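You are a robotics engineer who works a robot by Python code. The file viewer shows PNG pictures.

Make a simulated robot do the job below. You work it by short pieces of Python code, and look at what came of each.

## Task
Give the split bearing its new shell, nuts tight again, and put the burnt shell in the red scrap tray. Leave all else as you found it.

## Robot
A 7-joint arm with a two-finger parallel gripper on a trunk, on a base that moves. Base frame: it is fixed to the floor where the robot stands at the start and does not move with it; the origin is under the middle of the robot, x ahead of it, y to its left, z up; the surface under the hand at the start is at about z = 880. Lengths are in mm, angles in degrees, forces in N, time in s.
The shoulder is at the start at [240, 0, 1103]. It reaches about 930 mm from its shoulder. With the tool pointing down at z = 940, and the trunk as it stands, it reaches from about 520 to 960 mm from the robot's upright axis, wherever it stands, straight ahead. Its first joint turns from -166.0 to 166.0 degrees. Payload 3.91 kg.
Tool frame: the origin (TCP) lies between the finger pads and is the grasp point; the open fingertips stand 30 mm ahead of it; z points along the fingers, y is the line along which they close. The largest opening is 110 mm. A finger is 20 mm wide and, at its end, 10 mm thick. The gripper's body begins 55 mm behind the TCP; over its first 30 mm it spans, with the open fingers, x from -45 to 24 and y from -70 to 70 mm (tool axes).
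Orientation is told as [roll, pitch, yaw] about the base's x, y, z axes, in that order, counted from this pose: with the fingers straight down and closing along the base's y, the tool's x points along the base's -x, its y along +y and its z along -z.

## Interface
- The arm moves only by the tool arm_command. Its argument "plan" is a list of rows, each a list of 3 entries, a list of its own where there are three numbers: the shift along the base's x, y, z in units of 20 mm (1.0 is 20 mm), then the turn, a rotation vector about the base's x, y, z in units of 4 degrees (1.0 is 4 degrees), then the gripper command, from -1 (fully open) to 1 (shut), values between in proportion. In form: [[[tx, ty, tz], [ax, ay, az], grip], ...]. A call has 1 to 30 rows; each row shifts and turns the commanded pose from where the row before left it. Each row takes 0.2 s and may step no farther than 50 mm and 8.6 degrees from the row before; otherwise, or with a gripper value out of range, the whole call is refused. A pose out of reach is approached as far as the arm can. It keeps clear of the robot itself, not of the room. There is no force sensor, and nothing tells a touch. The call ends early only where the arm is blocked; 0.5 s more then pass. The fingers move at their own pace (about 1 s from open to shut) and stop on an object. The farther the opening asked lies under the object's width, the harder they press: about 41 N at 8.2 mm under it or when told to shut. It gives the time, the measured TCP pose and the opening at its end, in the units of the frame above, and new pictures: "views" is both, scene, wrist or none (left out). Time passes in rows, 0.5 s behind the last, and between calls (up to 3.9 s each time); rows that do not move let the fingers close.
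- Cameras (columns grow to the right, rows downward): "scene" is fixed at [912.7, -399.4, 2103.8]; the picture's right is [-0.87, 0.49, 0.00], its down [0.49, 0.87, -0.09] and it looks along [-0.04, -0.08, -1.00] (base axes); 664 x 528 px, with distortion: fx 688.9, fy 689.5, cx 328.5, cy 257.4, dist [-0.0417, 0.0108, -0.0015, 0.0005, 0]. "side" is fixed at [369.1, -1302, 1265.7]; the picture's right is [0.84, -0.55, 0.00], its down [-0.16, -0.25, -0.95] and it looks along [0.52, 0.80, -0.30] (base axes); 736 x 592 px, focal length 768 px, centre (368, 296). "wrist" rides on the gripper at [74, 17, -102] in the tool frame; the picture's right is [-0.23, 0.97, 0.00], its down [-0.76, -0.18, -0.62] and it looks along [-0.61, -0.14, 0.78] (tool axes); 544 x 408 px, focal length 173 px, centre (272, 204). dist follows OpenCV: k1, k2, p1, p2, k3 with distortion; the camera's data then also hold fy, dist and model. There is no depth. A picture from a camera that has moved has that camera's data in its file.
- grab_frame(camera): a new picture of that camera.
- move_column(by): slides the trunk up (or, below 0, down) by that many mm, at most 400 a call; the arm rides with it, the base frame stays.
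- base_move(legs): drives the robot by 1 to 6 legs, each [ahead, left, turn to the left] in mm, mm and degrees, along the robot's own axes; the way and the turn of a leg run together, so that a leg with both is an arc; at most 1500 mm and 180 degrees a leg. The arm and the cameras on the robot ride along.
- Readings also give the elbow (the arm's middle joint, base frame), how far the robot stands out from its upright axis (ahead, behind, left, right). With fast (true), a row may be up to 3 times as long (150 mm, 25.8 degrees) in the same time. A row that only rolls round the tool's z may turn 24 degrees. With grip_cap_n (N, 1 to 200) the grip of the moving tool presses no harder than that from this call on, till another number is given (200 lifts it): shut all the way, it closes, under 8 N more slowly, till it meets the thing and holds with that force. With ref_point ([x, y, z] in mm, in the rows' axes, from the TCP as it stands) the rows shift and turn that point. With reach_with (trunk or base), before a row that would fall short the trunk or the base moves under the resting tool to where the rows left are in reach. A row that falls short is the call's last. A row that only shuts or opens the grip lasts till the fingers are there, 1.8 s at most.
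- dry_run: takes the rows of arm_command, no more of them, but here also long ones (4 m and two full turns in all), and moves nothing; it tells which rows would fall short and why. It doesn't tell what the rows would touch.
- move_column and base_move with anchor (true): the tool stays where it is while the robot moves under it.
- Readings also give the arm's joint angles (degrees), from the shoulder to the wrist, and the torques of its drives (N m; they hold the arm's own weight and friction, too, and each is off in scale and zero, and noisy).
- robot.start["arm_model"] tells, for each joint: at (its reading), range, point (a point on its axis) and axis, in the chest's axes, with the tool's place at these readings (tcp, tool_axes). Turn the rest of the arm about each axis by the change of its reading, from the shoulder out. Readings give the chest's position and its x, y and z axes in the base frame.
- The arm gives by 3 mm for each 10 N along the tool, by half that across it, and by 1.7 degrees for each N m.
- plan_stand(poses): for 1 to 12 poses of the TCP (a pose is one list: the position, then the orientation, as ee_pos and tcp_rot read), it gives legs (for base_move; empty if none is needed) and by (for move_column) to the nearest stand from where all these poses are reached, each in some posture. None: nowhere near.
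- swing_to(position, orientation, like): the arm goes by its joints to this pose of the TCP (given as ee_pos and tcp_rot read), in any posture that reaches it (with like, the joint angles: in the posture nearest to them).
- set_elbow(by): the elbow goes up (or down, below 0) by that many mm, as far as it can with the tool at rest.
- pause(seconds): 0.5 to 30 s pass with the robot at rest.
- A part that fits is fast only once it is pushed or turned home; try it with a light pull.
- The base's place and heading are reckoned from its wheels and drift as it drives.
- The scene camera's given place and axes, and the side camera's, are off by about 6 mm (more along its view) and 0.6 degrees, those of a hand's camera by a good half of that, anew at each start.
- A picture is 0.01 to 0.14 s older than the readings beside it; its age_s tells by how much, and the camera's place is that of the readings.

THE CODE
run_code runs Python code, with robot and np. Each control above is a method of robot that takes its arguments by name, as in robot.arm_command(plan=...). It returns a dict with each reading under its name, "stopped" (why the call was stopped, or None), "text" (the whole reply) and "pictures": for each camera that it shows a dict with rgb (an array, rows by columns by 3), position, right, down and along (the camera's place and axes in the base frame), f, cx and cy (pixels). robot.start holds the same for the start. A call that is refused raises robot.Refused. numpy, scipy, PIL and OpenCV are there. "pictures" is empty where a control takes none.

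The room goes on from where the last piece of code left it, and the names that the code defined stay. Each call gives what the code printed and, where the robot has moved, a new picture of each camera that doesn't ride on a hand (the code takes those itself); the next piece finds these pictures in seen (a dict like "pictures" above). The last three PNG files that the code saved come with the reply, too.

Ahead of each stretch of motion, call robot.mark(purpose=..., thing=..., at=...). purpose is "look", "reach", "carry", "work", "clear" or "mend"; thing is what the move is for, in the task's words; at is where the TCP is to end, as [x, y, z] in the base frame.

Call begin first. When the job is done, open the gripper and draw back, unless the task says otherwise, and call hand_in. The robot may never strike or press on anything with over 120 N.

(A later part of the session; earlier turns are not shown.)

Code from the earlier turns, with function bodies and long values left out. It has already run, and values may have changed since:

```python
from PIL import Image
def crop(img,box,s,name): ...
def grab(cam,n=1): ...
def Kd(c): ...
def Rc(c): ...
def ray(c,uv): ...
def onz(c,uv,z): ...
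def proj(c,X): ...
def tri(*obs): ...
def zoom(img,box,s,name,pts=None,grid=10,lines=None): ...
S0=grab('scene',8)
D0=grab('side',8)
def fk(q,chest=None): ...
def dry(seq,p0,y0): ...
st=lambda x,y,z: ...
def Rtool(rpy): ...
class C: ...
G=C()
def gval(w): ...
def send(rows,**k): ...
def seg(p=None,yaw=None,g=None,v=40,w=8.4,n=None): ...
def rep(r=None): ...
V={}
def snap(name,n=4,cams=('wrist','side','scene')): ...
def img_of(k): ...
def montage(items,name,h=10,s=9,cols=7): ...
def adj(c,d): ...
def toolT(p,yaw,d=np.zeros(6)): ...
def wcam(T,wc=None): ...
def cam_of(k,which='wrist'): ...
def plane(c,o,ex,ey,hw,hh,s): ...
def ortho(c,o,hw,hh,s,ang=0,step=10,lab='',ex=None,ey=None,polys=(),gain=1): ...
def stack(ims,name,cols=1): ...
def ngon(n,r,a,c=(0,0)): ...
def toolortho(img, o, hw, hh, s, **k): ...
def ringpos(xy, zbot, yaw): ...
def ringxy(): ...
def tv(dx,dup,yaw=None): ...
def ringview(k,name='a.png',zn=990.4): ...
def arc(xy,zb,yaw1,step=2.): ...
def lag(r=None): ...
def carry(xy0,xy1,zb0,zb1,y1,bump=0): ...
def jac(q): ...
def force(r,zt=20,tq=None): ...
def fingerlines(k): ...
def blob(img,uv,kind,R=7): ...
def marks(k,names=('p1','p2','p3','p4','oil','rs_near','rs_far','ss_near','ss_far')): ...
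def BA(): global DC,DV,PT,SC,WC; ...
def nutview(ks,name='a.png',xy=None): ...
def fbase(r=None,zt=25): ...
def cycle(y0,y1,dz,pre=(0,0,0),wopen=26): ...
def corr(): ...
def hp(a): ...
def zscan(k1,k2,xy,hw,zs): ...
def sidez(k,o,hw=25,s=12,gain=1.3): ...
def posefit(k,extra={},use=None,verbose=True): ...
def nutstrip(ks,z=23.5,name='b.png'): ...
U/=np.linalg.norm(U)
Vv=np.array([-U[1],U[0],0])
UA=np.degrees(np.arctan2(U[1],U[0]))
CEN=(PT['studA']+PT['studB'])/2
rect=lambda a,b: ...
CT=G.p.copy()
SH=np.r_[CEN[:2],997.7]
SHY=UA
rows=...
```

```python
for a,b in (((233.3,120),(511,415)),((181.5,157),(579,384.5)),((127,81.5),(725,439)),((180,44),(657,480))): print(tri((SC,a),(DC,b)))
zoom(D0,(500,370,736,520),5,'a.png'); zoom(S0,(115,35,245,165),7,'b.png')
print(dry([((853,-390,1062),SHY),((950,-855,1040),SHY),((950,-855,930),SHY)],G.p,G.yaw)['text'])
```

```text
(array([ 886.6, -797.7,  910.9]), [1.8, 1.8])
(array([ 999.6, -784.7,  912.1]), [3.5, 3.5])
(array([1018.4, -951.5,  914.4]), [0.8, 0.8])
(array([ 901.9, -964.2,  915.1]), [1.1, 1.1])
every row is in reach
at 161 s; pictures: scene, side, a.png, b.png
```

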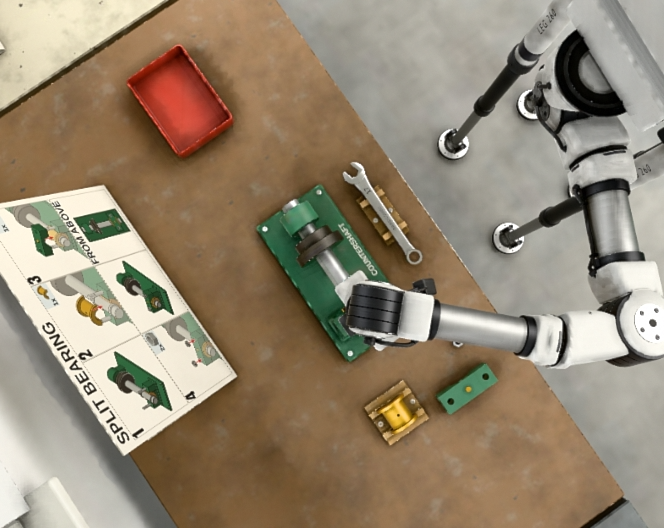

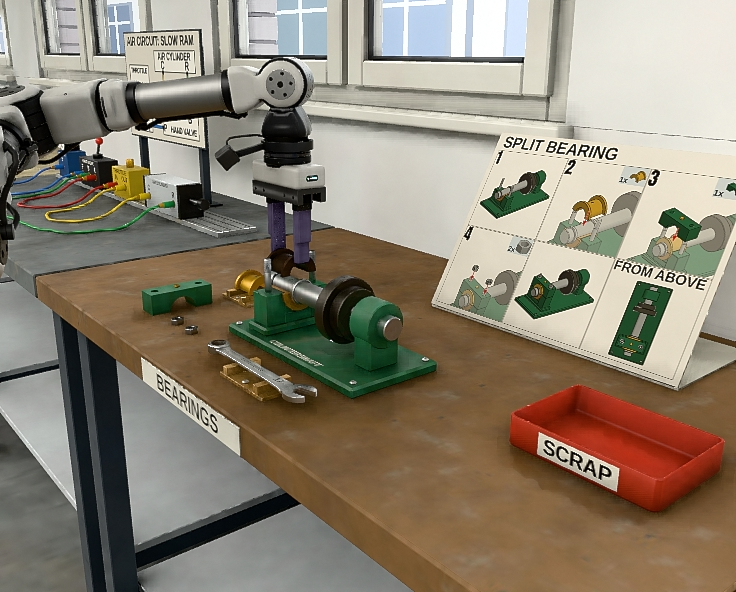

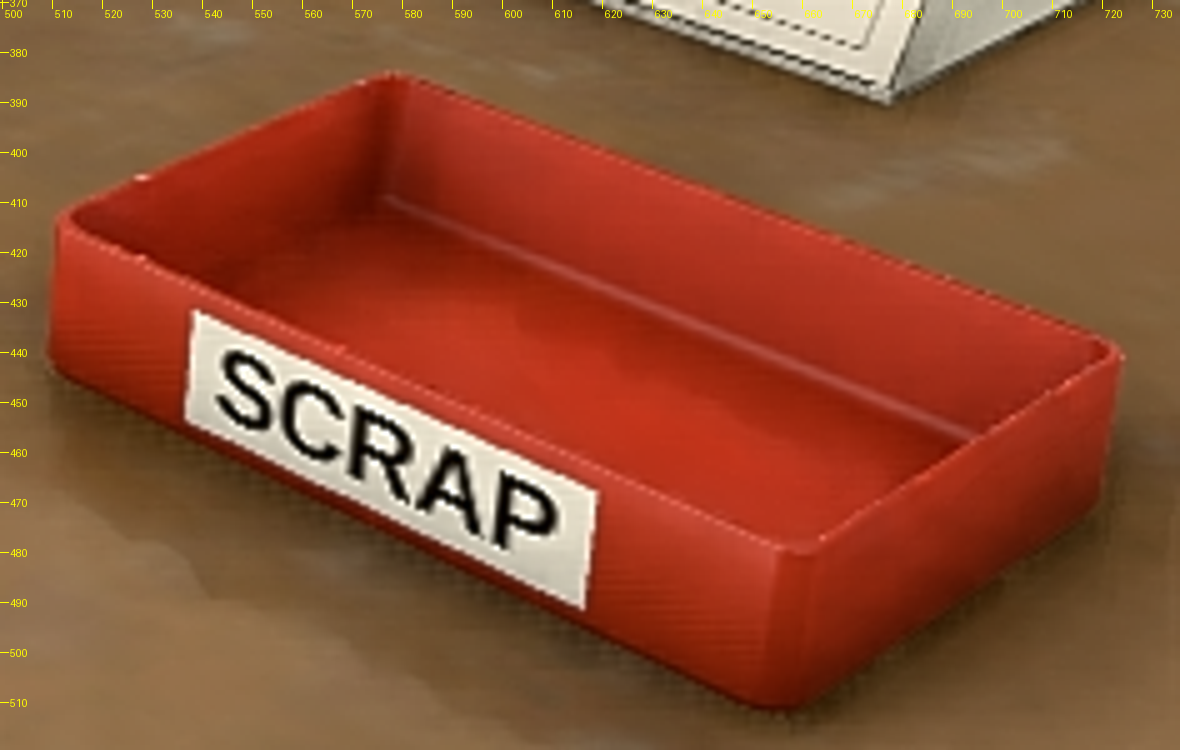

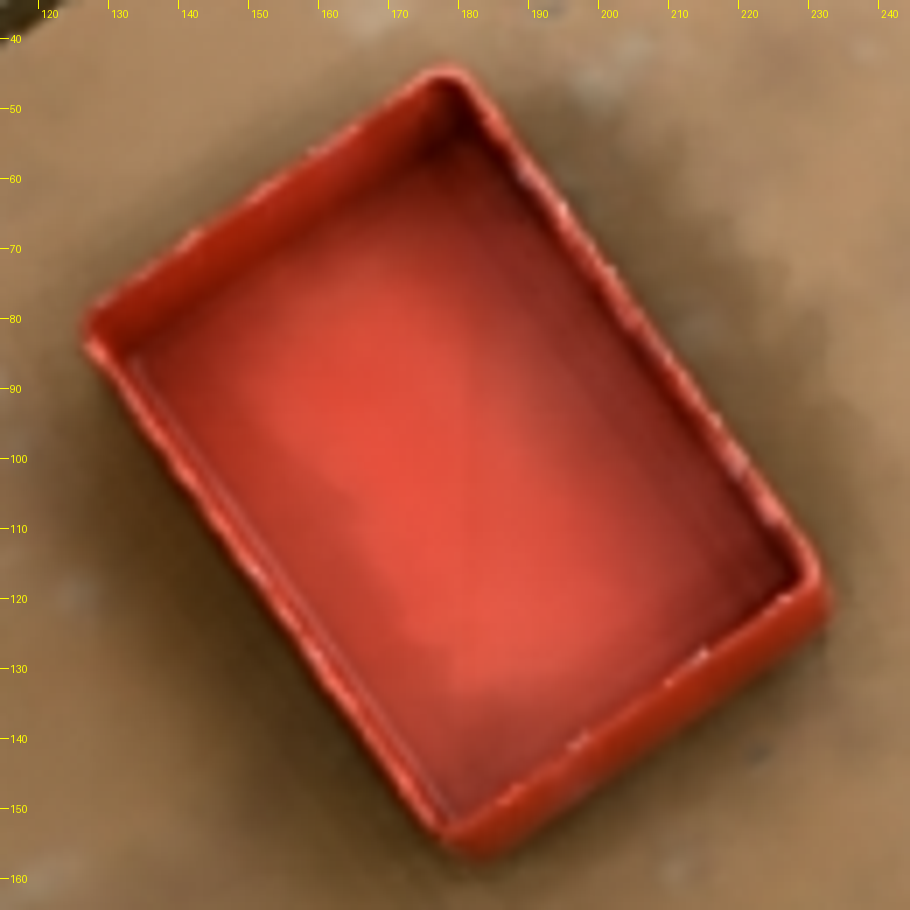

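```python
TR=np.array([952.,-868,933.5])
rows=seg(SH+[0,0,55],n=1)+seg([860,-425,1070],n=1)+seg([915,-690,1062],v=45)+seg([948,-850,1005],v=45)+seg(TR+[0,0,35],n=1)+seg(TR+[0,0,8],n=1)+seg(TR,n=2)
print(len(rows)); send(rows); rep(); snap('s3',6)
stack([sidez('s3',[952,-868,905],60,7)],'a.png'); zoom(V['s3']['wrist'],(130,60,420,260),4,'c.png',grid=50)
```

```text
17
t 165.3 cmd [ 952.  -868.   933.5] 5.5 | err [-0.7 -0.9  1.3] rot [-0.1, 0.1] 0.2 open 47.0 
   q [-0.6, 97.8, 95.6, 67.9, 80.6, 87.8, 107.5] tq [0.3, 17.52, -8.22, -4.12, -0.17, -0.09, 0.06] chest [320.5, -519.4, 1103.0]
at 165 s; pictures: scene, side, a.png, c.png
```

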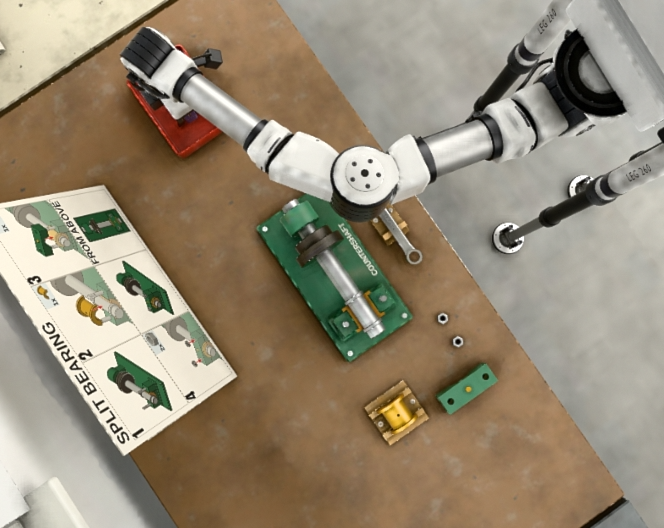

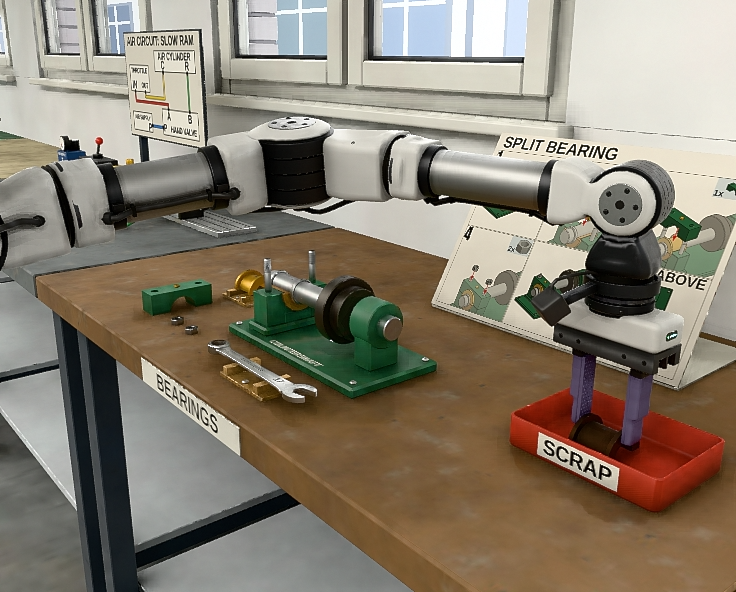

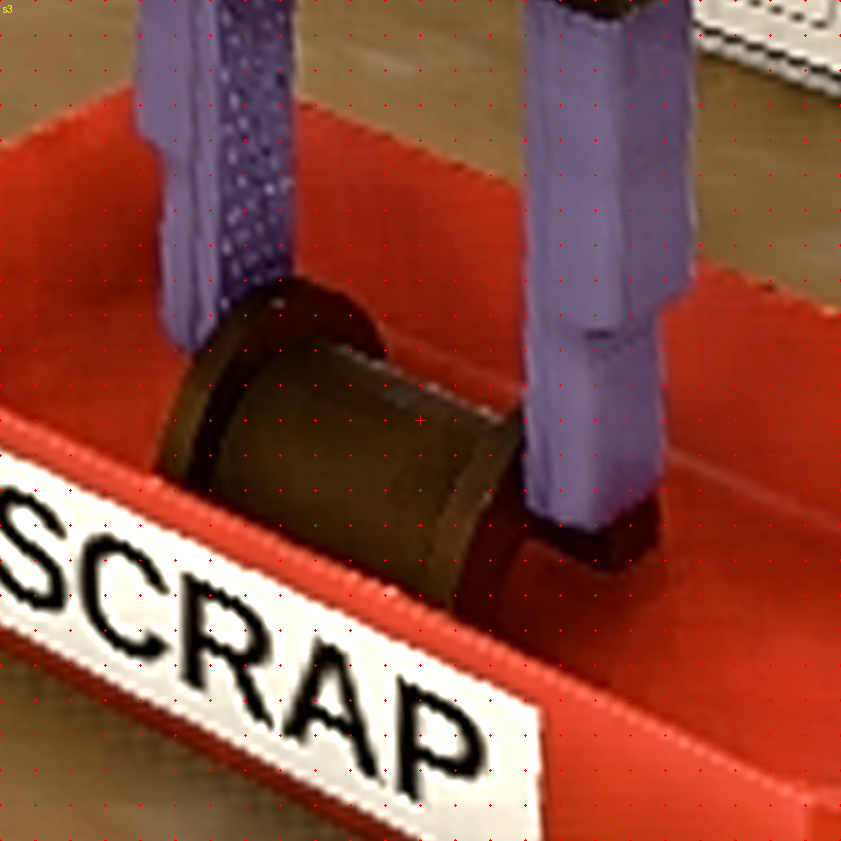

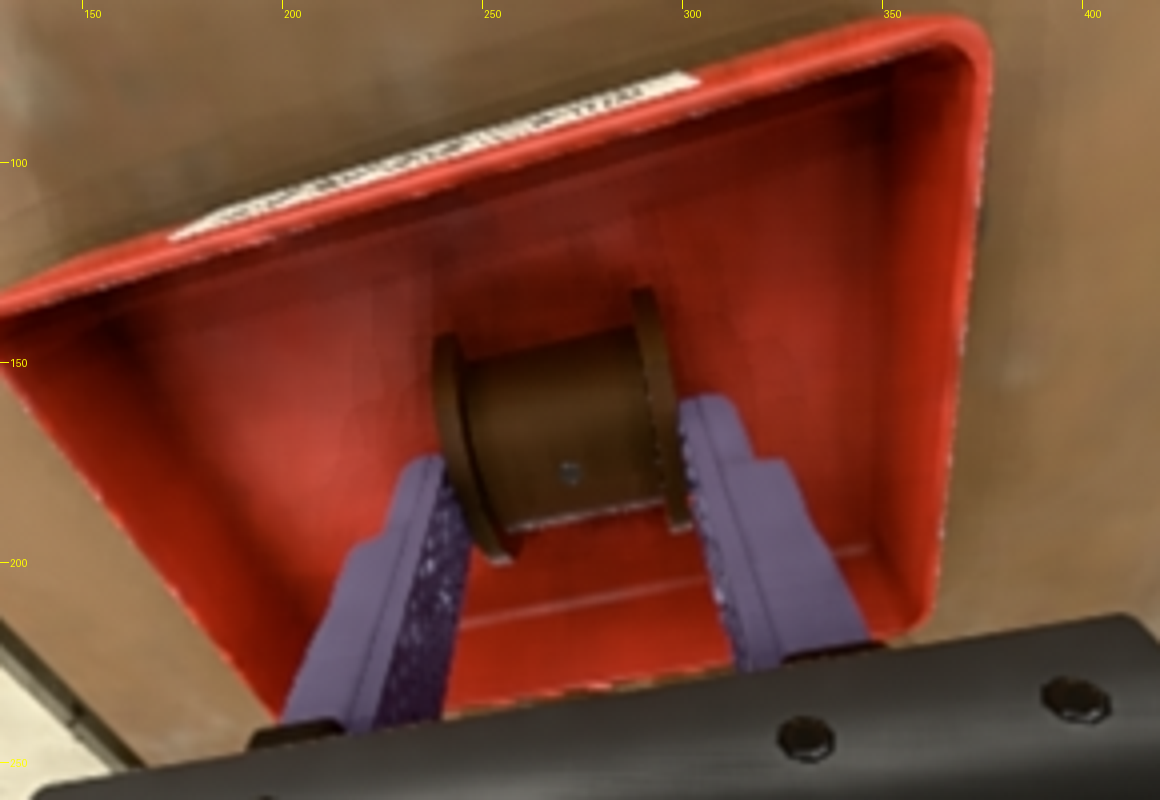

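```python
send(seg(TR+[0,0,-2.3],n=1)); rep()
robot.mark(purpose='clear',thing='burnt shell',at=list(TR+[0,0,50]))
send(seg(g=62)); rep(); snap('s4',8)
H=PT['hole']
stack([ortho(cam_of(k,w),[H[0],H[1],z],45,40,7,ang=UA,lab=k+w+str(z),polys=[rect(27,23.7)]) for k,w,z in(('s4','scene',905),('v21','wrist',915),('c4','wrist',895),('v13','wrist',895))],'a.png',2)
stack([ortho(cam_of('s4','scene'),[CEN[0],CEN[1],955],60,45,8,ang=UA,polys=[rect(27,23.7)]),ortho(cam_of('s4','side'),np.array([H[0],H[1],905])-23.7*Vv,60,30,8,ex=U,ey=[0,0,1],step=5)],'b.png')
```

```text
t 166.0 cmd [ 952.  -868.   931.2] 5.5 | err [-1.6 -0.4  3.1] rot [-0.1, 0.1] 0.2 open 47.0 
   q [-0.6, 97.6, 95.7, 67.9, 80.7, 87.6, 107.5] tq [0.87, 16.72, -8.22, -4.99, -0.1, -0.08, -0.01] chest [320.4, -519.3, 1103.1]
t 166.8 cmd [ 952.  -868.   931.2] 5.5 | err [-1.5 -0.5  3.1] rot [-0.1, 0.0] 0.2 open 62.1 
   q [-0.6, 97.6, 95.8, 67.8, 80.8, 87.6, 107.5] tq [0.93, 16.16, -8.11, -3.99, -0.18, -0.09, 0.0] chest [320.3, -519.3, 1103.1]
at 167 s; pictures: scene, side, a.png, b.png
```

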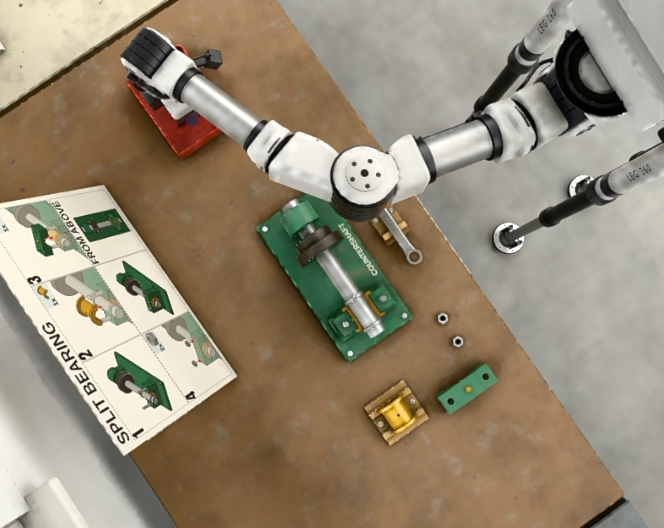

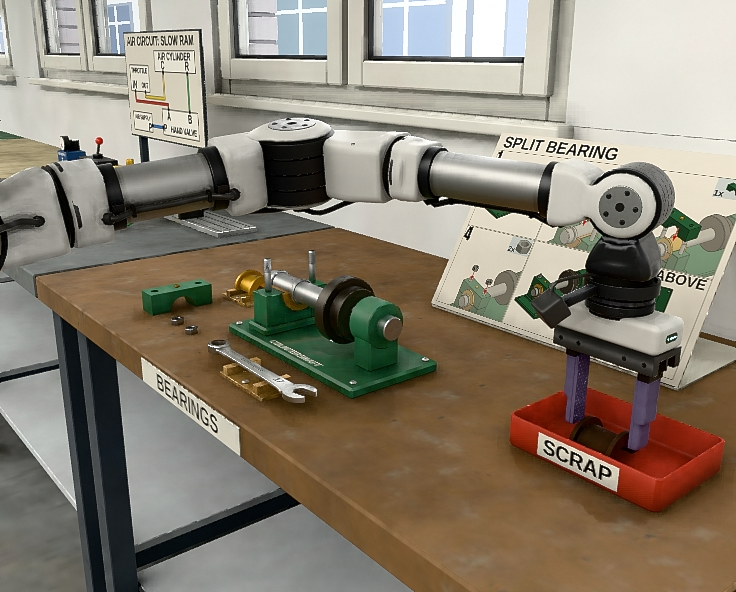

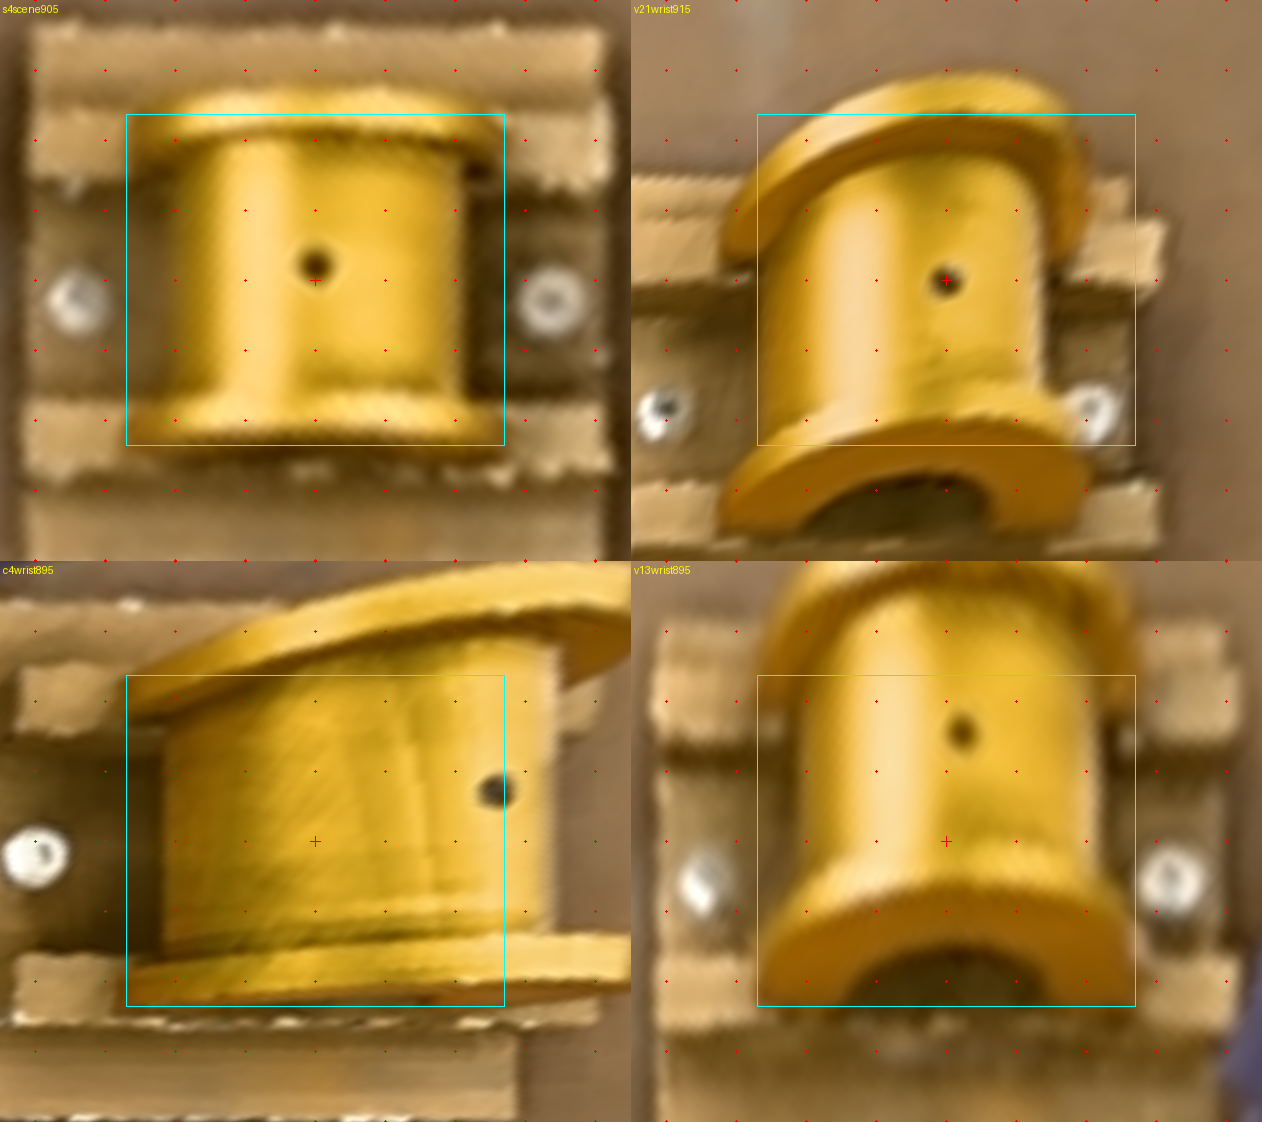

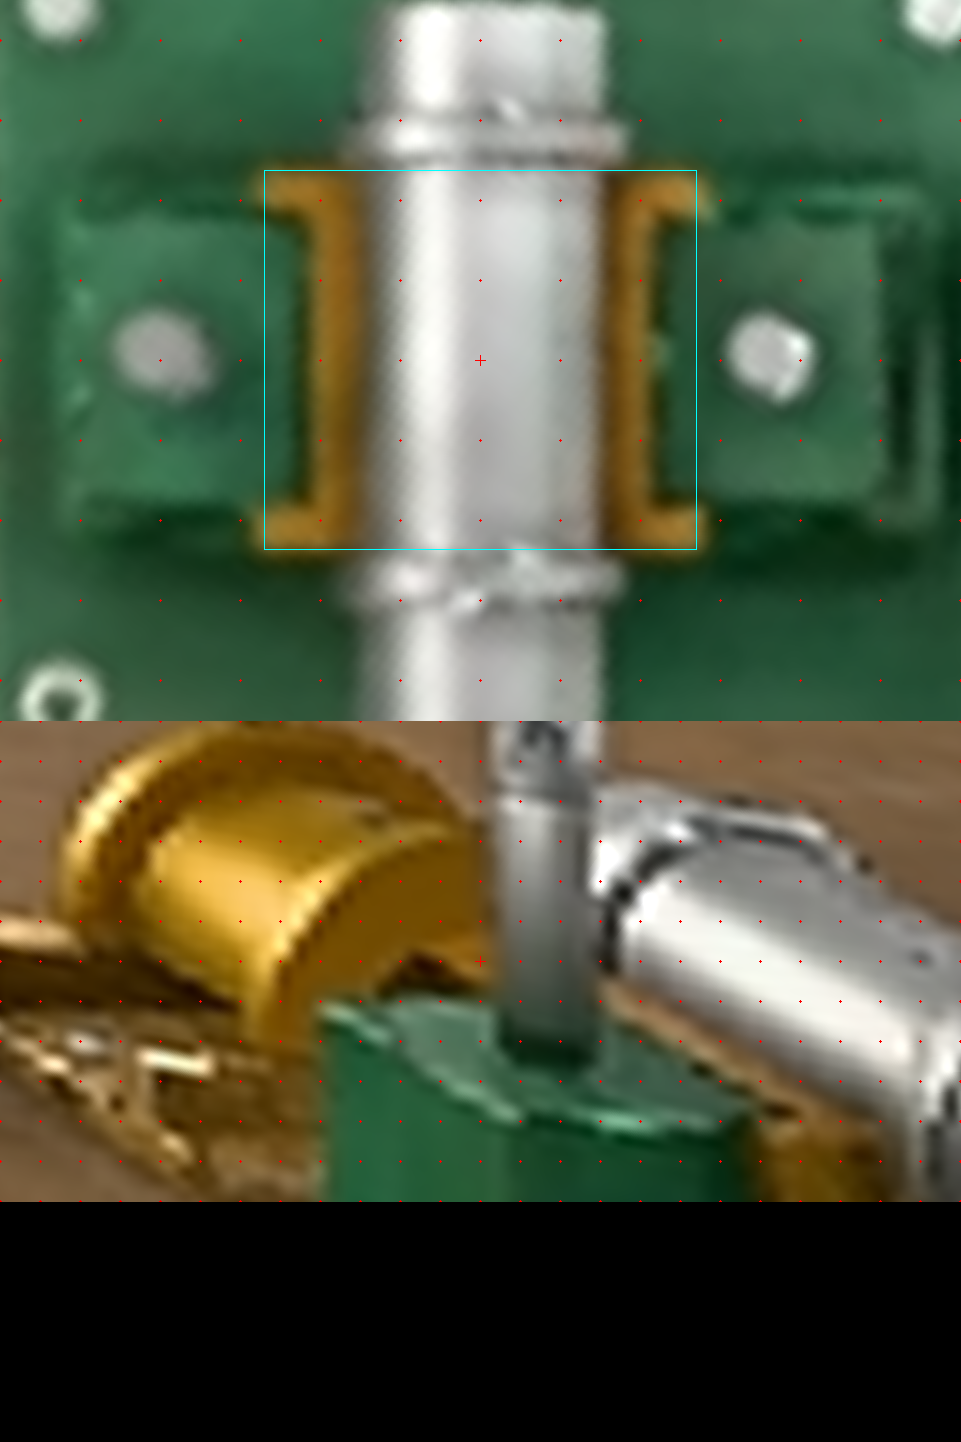

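```python
NS=np.array([H[0],H[1],942.4])
robot.mark(purpose='reach',thing='new shell',at=list(NS))
rows=seg(TR+[0,0,22],n=1)+seg([948,-845,1000],n=2)+seg([925,-660,1052],v=48)+seg([897,-330,1052],v=48)+seg([888,-230,1015],v=45)+seg(NS+[0,0,42],n=1)+seg(NS+[0,0,20],n=1)
print(len(rows)); send(rows); rep(); snap('s5',6); posefit('s5')
stack([toolortho(V['s5']['wrist']['rgb'],[0,0.55,47.3],45,40,10,polys=[rect(10,23.7)],step=5)],'a.png'); zoom(V['s5']['side'],(205,225,305,315),10,'b.png',lines=fingerlines('s5'))
```

```text
20
t 171.3 cmd [ 885.46 -207.44  962.4 ] 5.5 | err [ 0.94 -1.26  1.1 ] rot [0.0, 0.1] 0.1 open 62.1 
   q [-78.7, 95.1, 86.0, 89.2, 84.9, 94.1, 163.3] tq [-0.22, 14.11, -9.44, -2.81, -0.11, -0.14, -0.07] chest [320.3, -518.5, 1105.2]
s5 offset [-1.42 -2.42  0.58 -0.01  0.11 -0.05] reading [ 0.94 -1.26  1.1   0.    0.1   0.07] ['p2', 'ss_far'] [ 0.  -0.2 -0.2 -0.1]
at 171 s; pictures: scene, side, a.png, b.png
```

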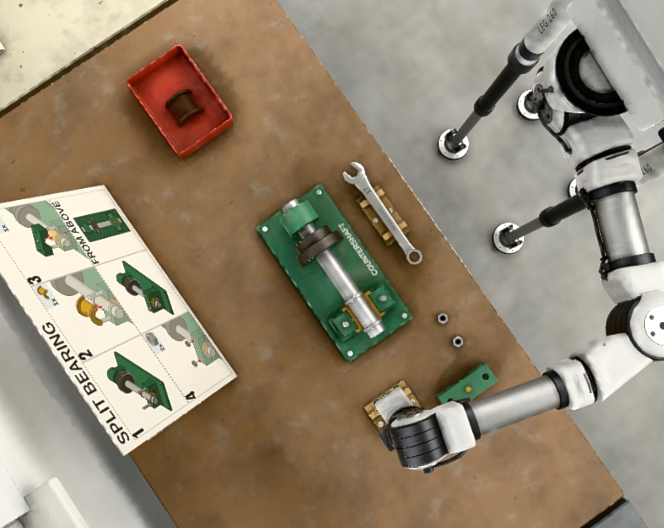

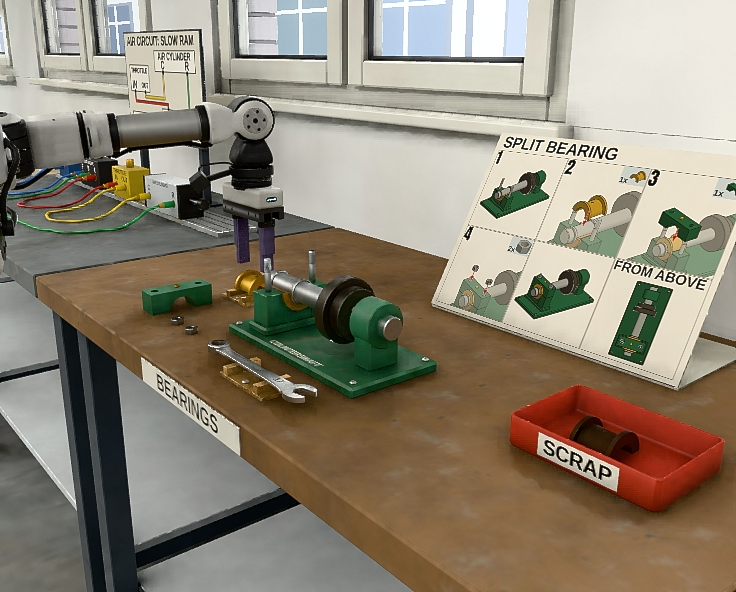

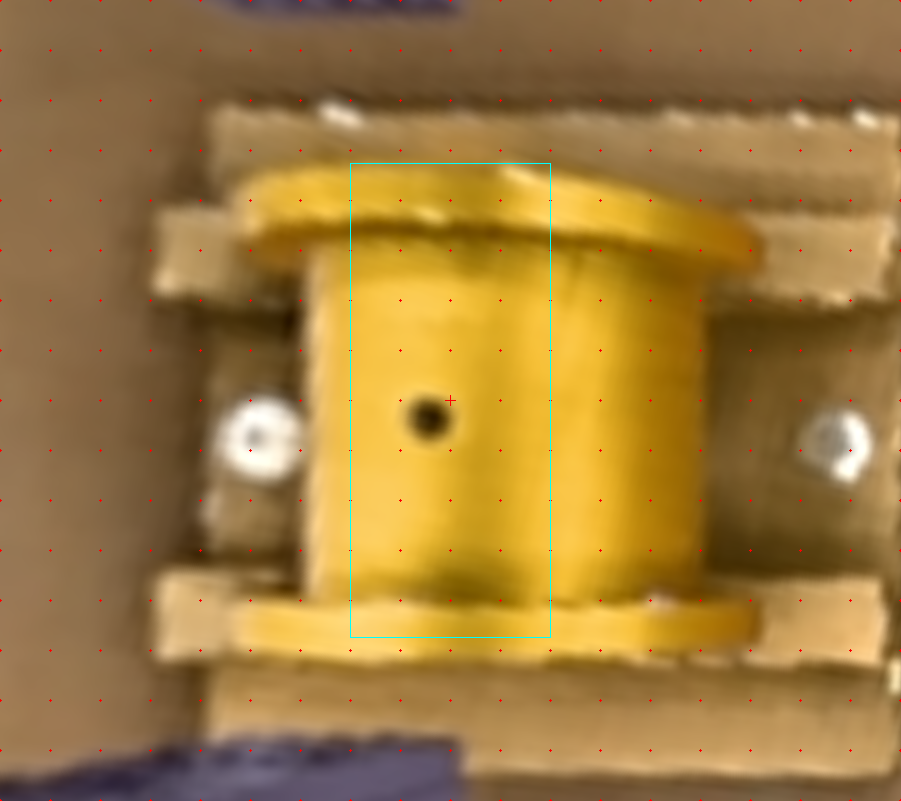

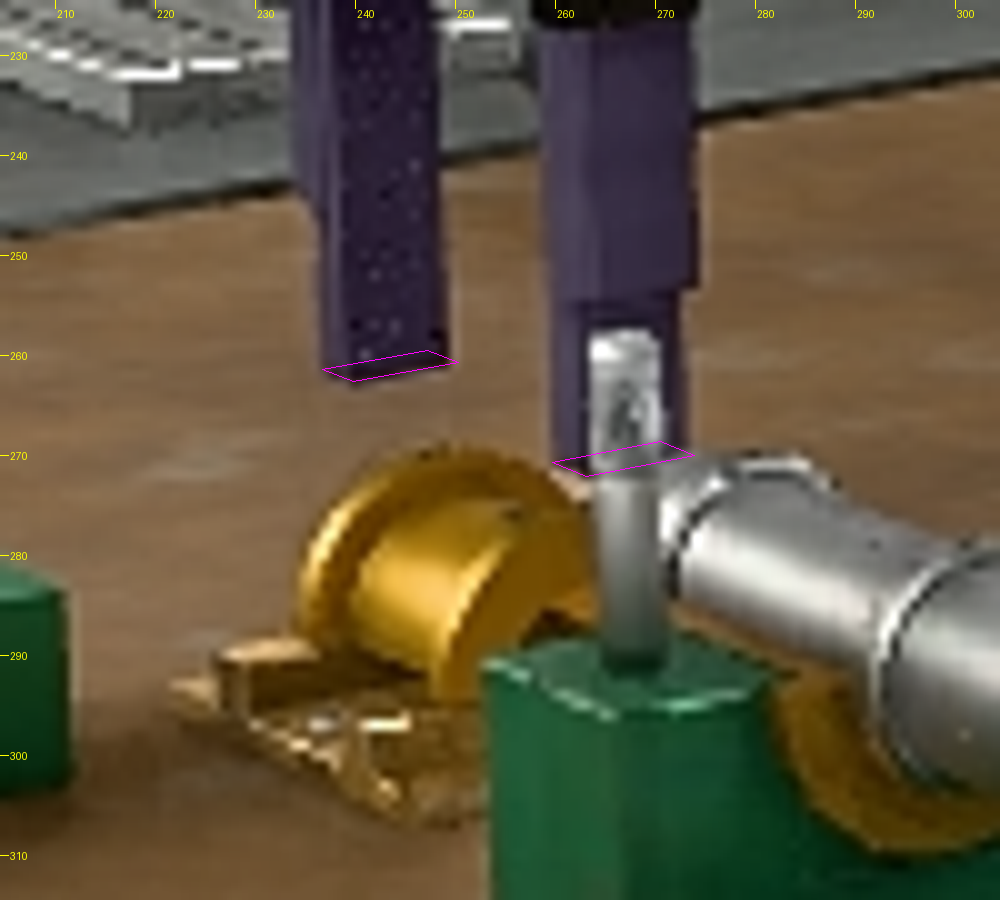

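```python
s=tv(-2.2,-1.9); G.p=G.p+[-s[0],-s[1],0.3]
send(seg(NS+[0,0,8],n=1)+seg(NS,n=2)+seg(g=0)); rep(); print(fbase()); snap('s6',6); posefit('s6')
robot.mark(purpose='carry',thing='new shell onto the shaft',at=list(SH))
rows=seg(NS+[0,0,10],n=1)+seg([884,-215,1000],n=2)+seg([873,-285,1055],n=2)+seg([856,-375,1056],n=3)+seg(SH+[0,0,50],n=1)+seg(SH+[0,0,24],n=2)
stack([toolortho(V[k]['wrist']['rgb'],[0,0.55,27],45,40,7,polys=[rect(10,23.7)],gain=g_) for k,g_ in(('s1',1.5),('s6',1))],'c.png',2)
PEND=rows
```

```text
t 173.3 cmd [ 885.46 -207.44  942.4 ] 5.5 | err [0.34 0.94 2.4 ] rot [-0.1, 0.1] 0.1 open 47.4 
   q [-78.6, 93.7, 87.4, 88.8, 86.2, 92.7, 163.8] tq [0.42, 13.75, -8.37, -2.7, -0.15, -0.09, 0.06] chest [320.3, -518.5, 1105.1]
(array([-0.1 , -0.31]), np.float64(-0.1000067345352745))
s6 offset [0.47 0.3  1.6  0.01 0.07 0.05] reading [ 0.34  0.94  2.4  -0.1   0.1   0.07] ['p1', 'p2', 'ss_far'] [-0.   0.1  0.1 -0.4 -0.2  0.1]
at 173 s; pictures: scene, side, c.png
```

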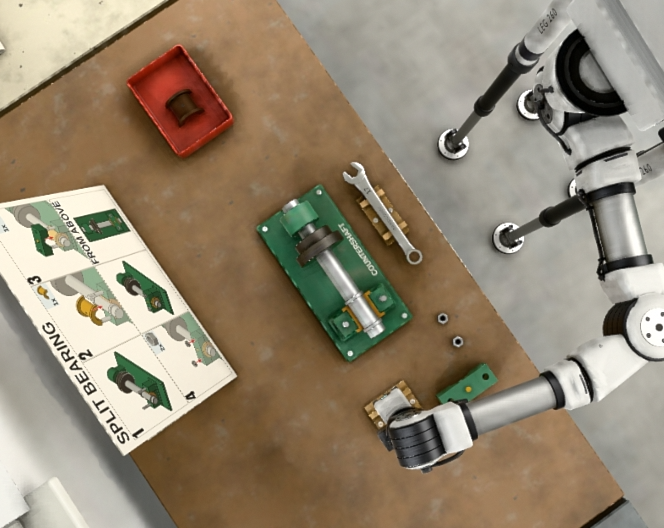

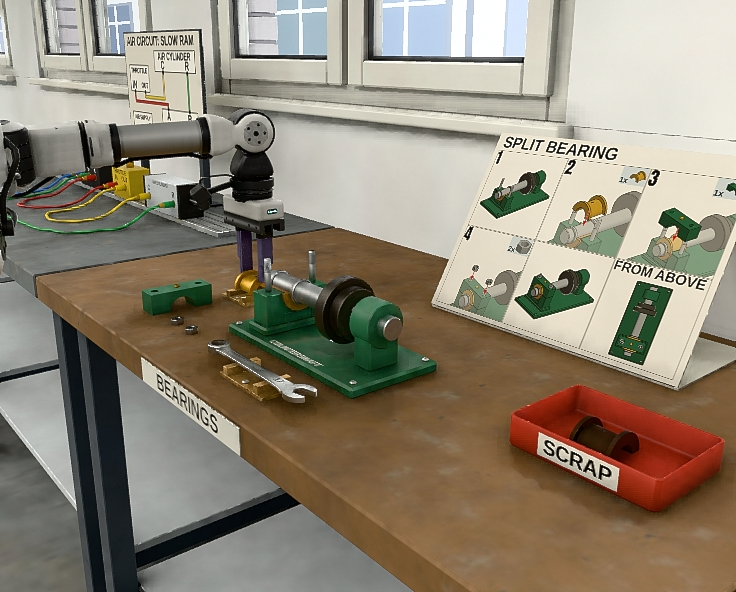

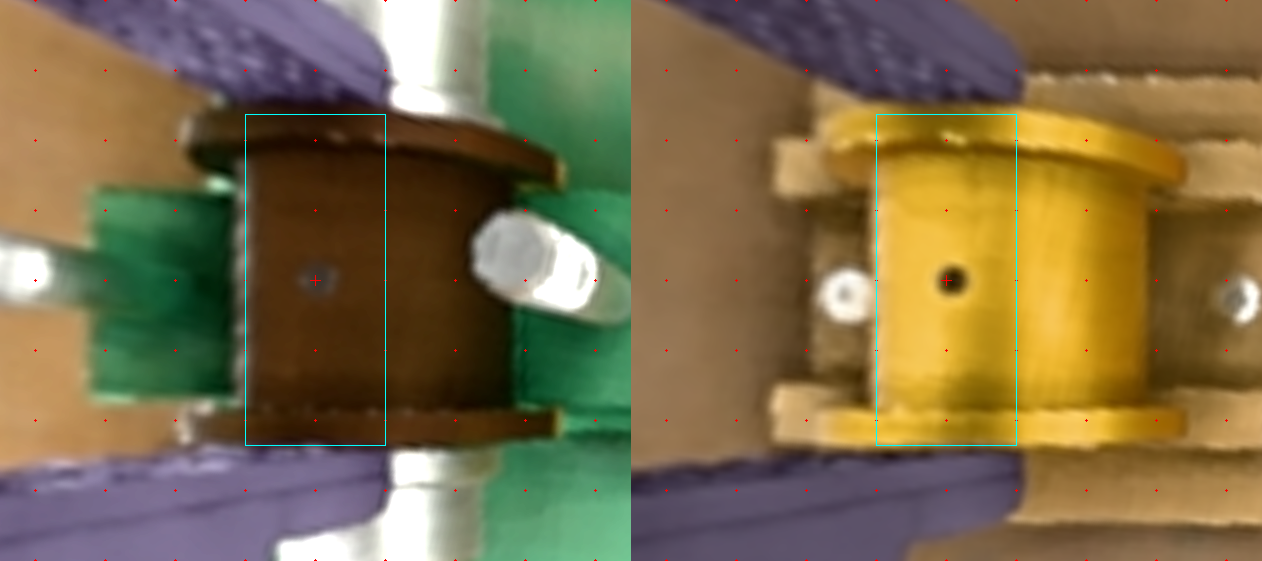

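```python
send(PEND); rep(); snap('s7',6); posefit('s7')
def pair(k1,k2,name,box=(240,225,340,315),s=6.5):
    ims=[]
    for k in(k1,k2):
        zoom(V[k]['side'],box,s,'t.png'); ims.append(Image.open('t.png').copy())
    stack(ims,name,2)
pair('s2','s7','a.png')
stack([toolortho(V[k]['wrist']['rgb'],[0,0.55,72.3],60,40,8,polys=[rect(27,23.7),ngon(24,5,0,(36.9,0))],gain=1.2,lab=k) for k in('s2','s7')],'c.png')
```

```text
t 175.9 cmd [ 852.87 -390.18 1021.7 ] 5.5 | err [1.73 1.08 0.6 ] rot [-0.1, 0.1] 0.1 open 47.4 
   q [-73.5, 101.5, 79.5, 110.3, 75.4, 95.7, 135.6] tq [-0.34, 12.04, -8.73, -5.7, -0.2, 0.07, -0.04] chest [320.4, -518.5, 1105.1]
s7 offset [ 1.1   0.64  0.78 -0.06  0.16  0.2 ] reading [ 1.73  1.08  0.6  -0.1   0.1   0.07] ['p1', 'p4', 'rs_far', 'ss_near', 'ss_far'] [-0.2  0.   0.1  0.1 -0.1 -0.2  0.3 -0.5 -0.3  0.4]
at 176 s; pictures: scene, side, t.png, a.png, c.png
```

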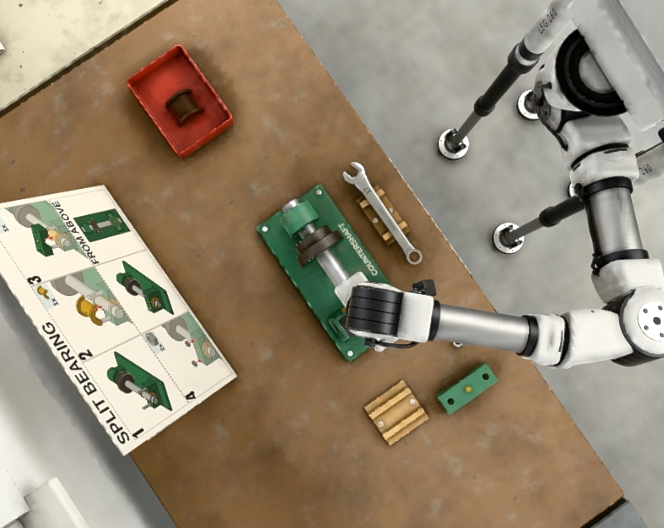

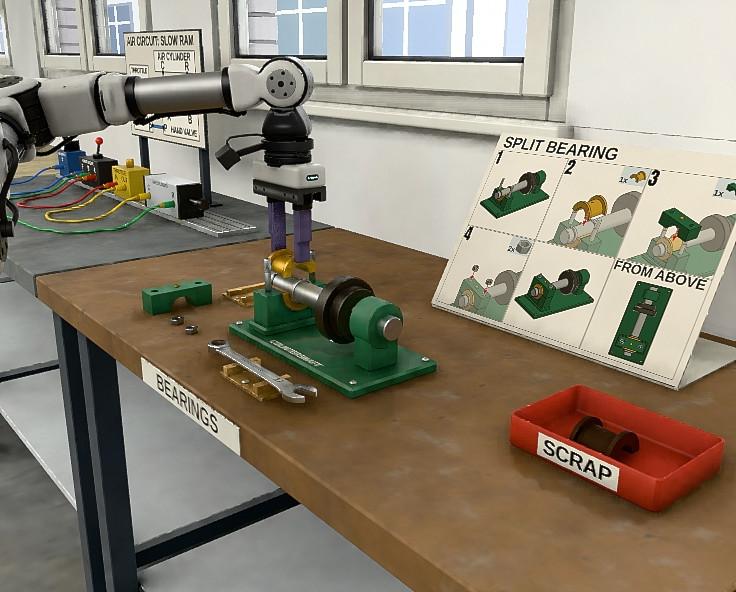

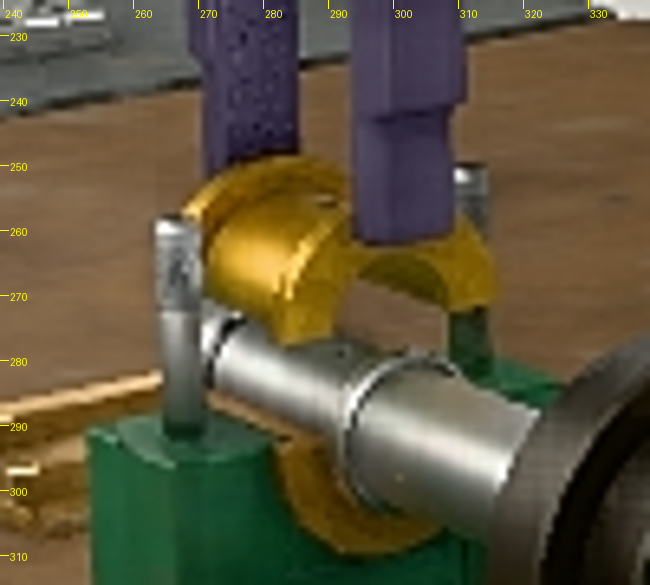

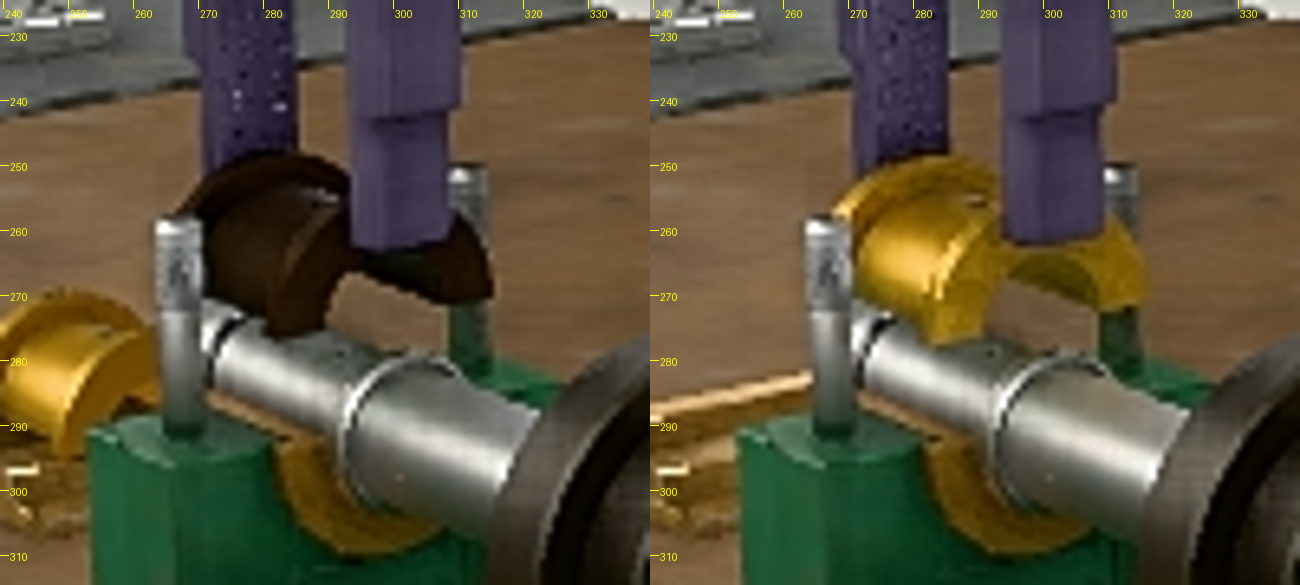

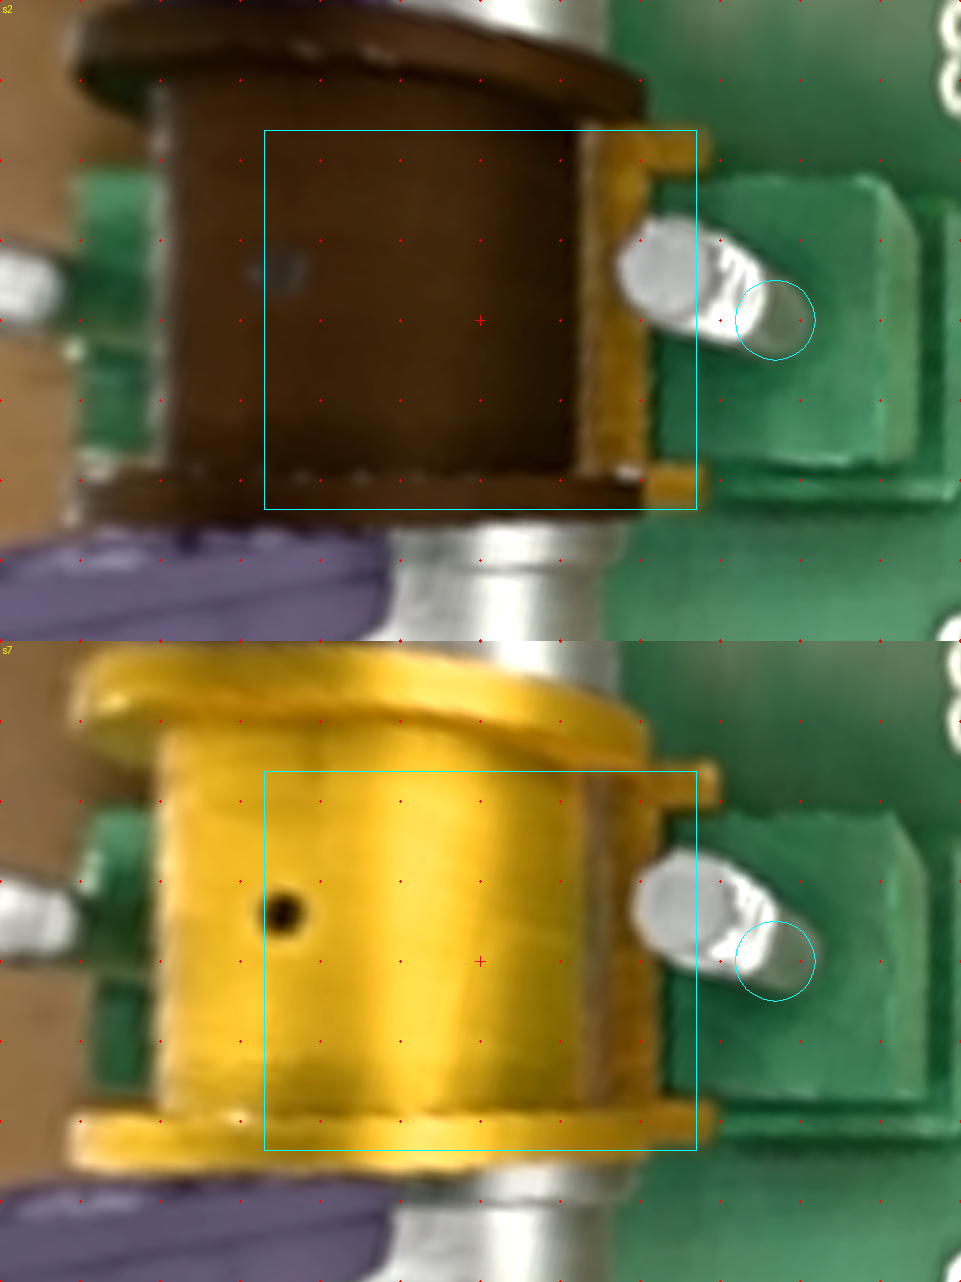

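```python
G.p=G.p+[0.9,1.0,0.7]
send(seg(SH+[0,0,20],n=1)+seg(SH+[0,0,0.6],n=6)); rep(); print(fbase()); snap('s8',6); posefit('s8')
pair('s1','s8','a.png')
stack([toolortho(V[k]['wrist']['rgb'],[0,0.55,49],60,40,8,polys=[rect(27,23.7),ngon(24,5,0,(36.9,0))],gain=1.2,lab=k) for k in('s1','s8')],'c.png')
```

```text
t 177.7 cmd [ 852.87 -390.18  998.3 ] 5.5 | err [-0.77 -0.02  1.1 ] rot [-0.1, 0.4] -0.1 open 47.4 
   q [-73.6, 99.9, 81.7, 111.4, 77.3, 94.2, 135.4] tq [0.04, 11.62, -8.46, -5.31, 0.56, -0.77, 0.01] chest [320.2, -518.4, 1105.1]
(array([4.  , 0.31]), np.float64(-0.05005808110675778))
s8 offset [-0.29 -0.26  1.43 -0.13  0.18  0.01] reading [-0.77 -0.02  1.1  -0.1   0.4  -0.13] ['p1', 'p4', 'ss_near', 'ss_far'] [ 0.   0.1 -0.   0.1  0.2 -0.5 -0.4  0.4]
at 178 s; pictures: scene, side, t.png, a.png, c.png
```

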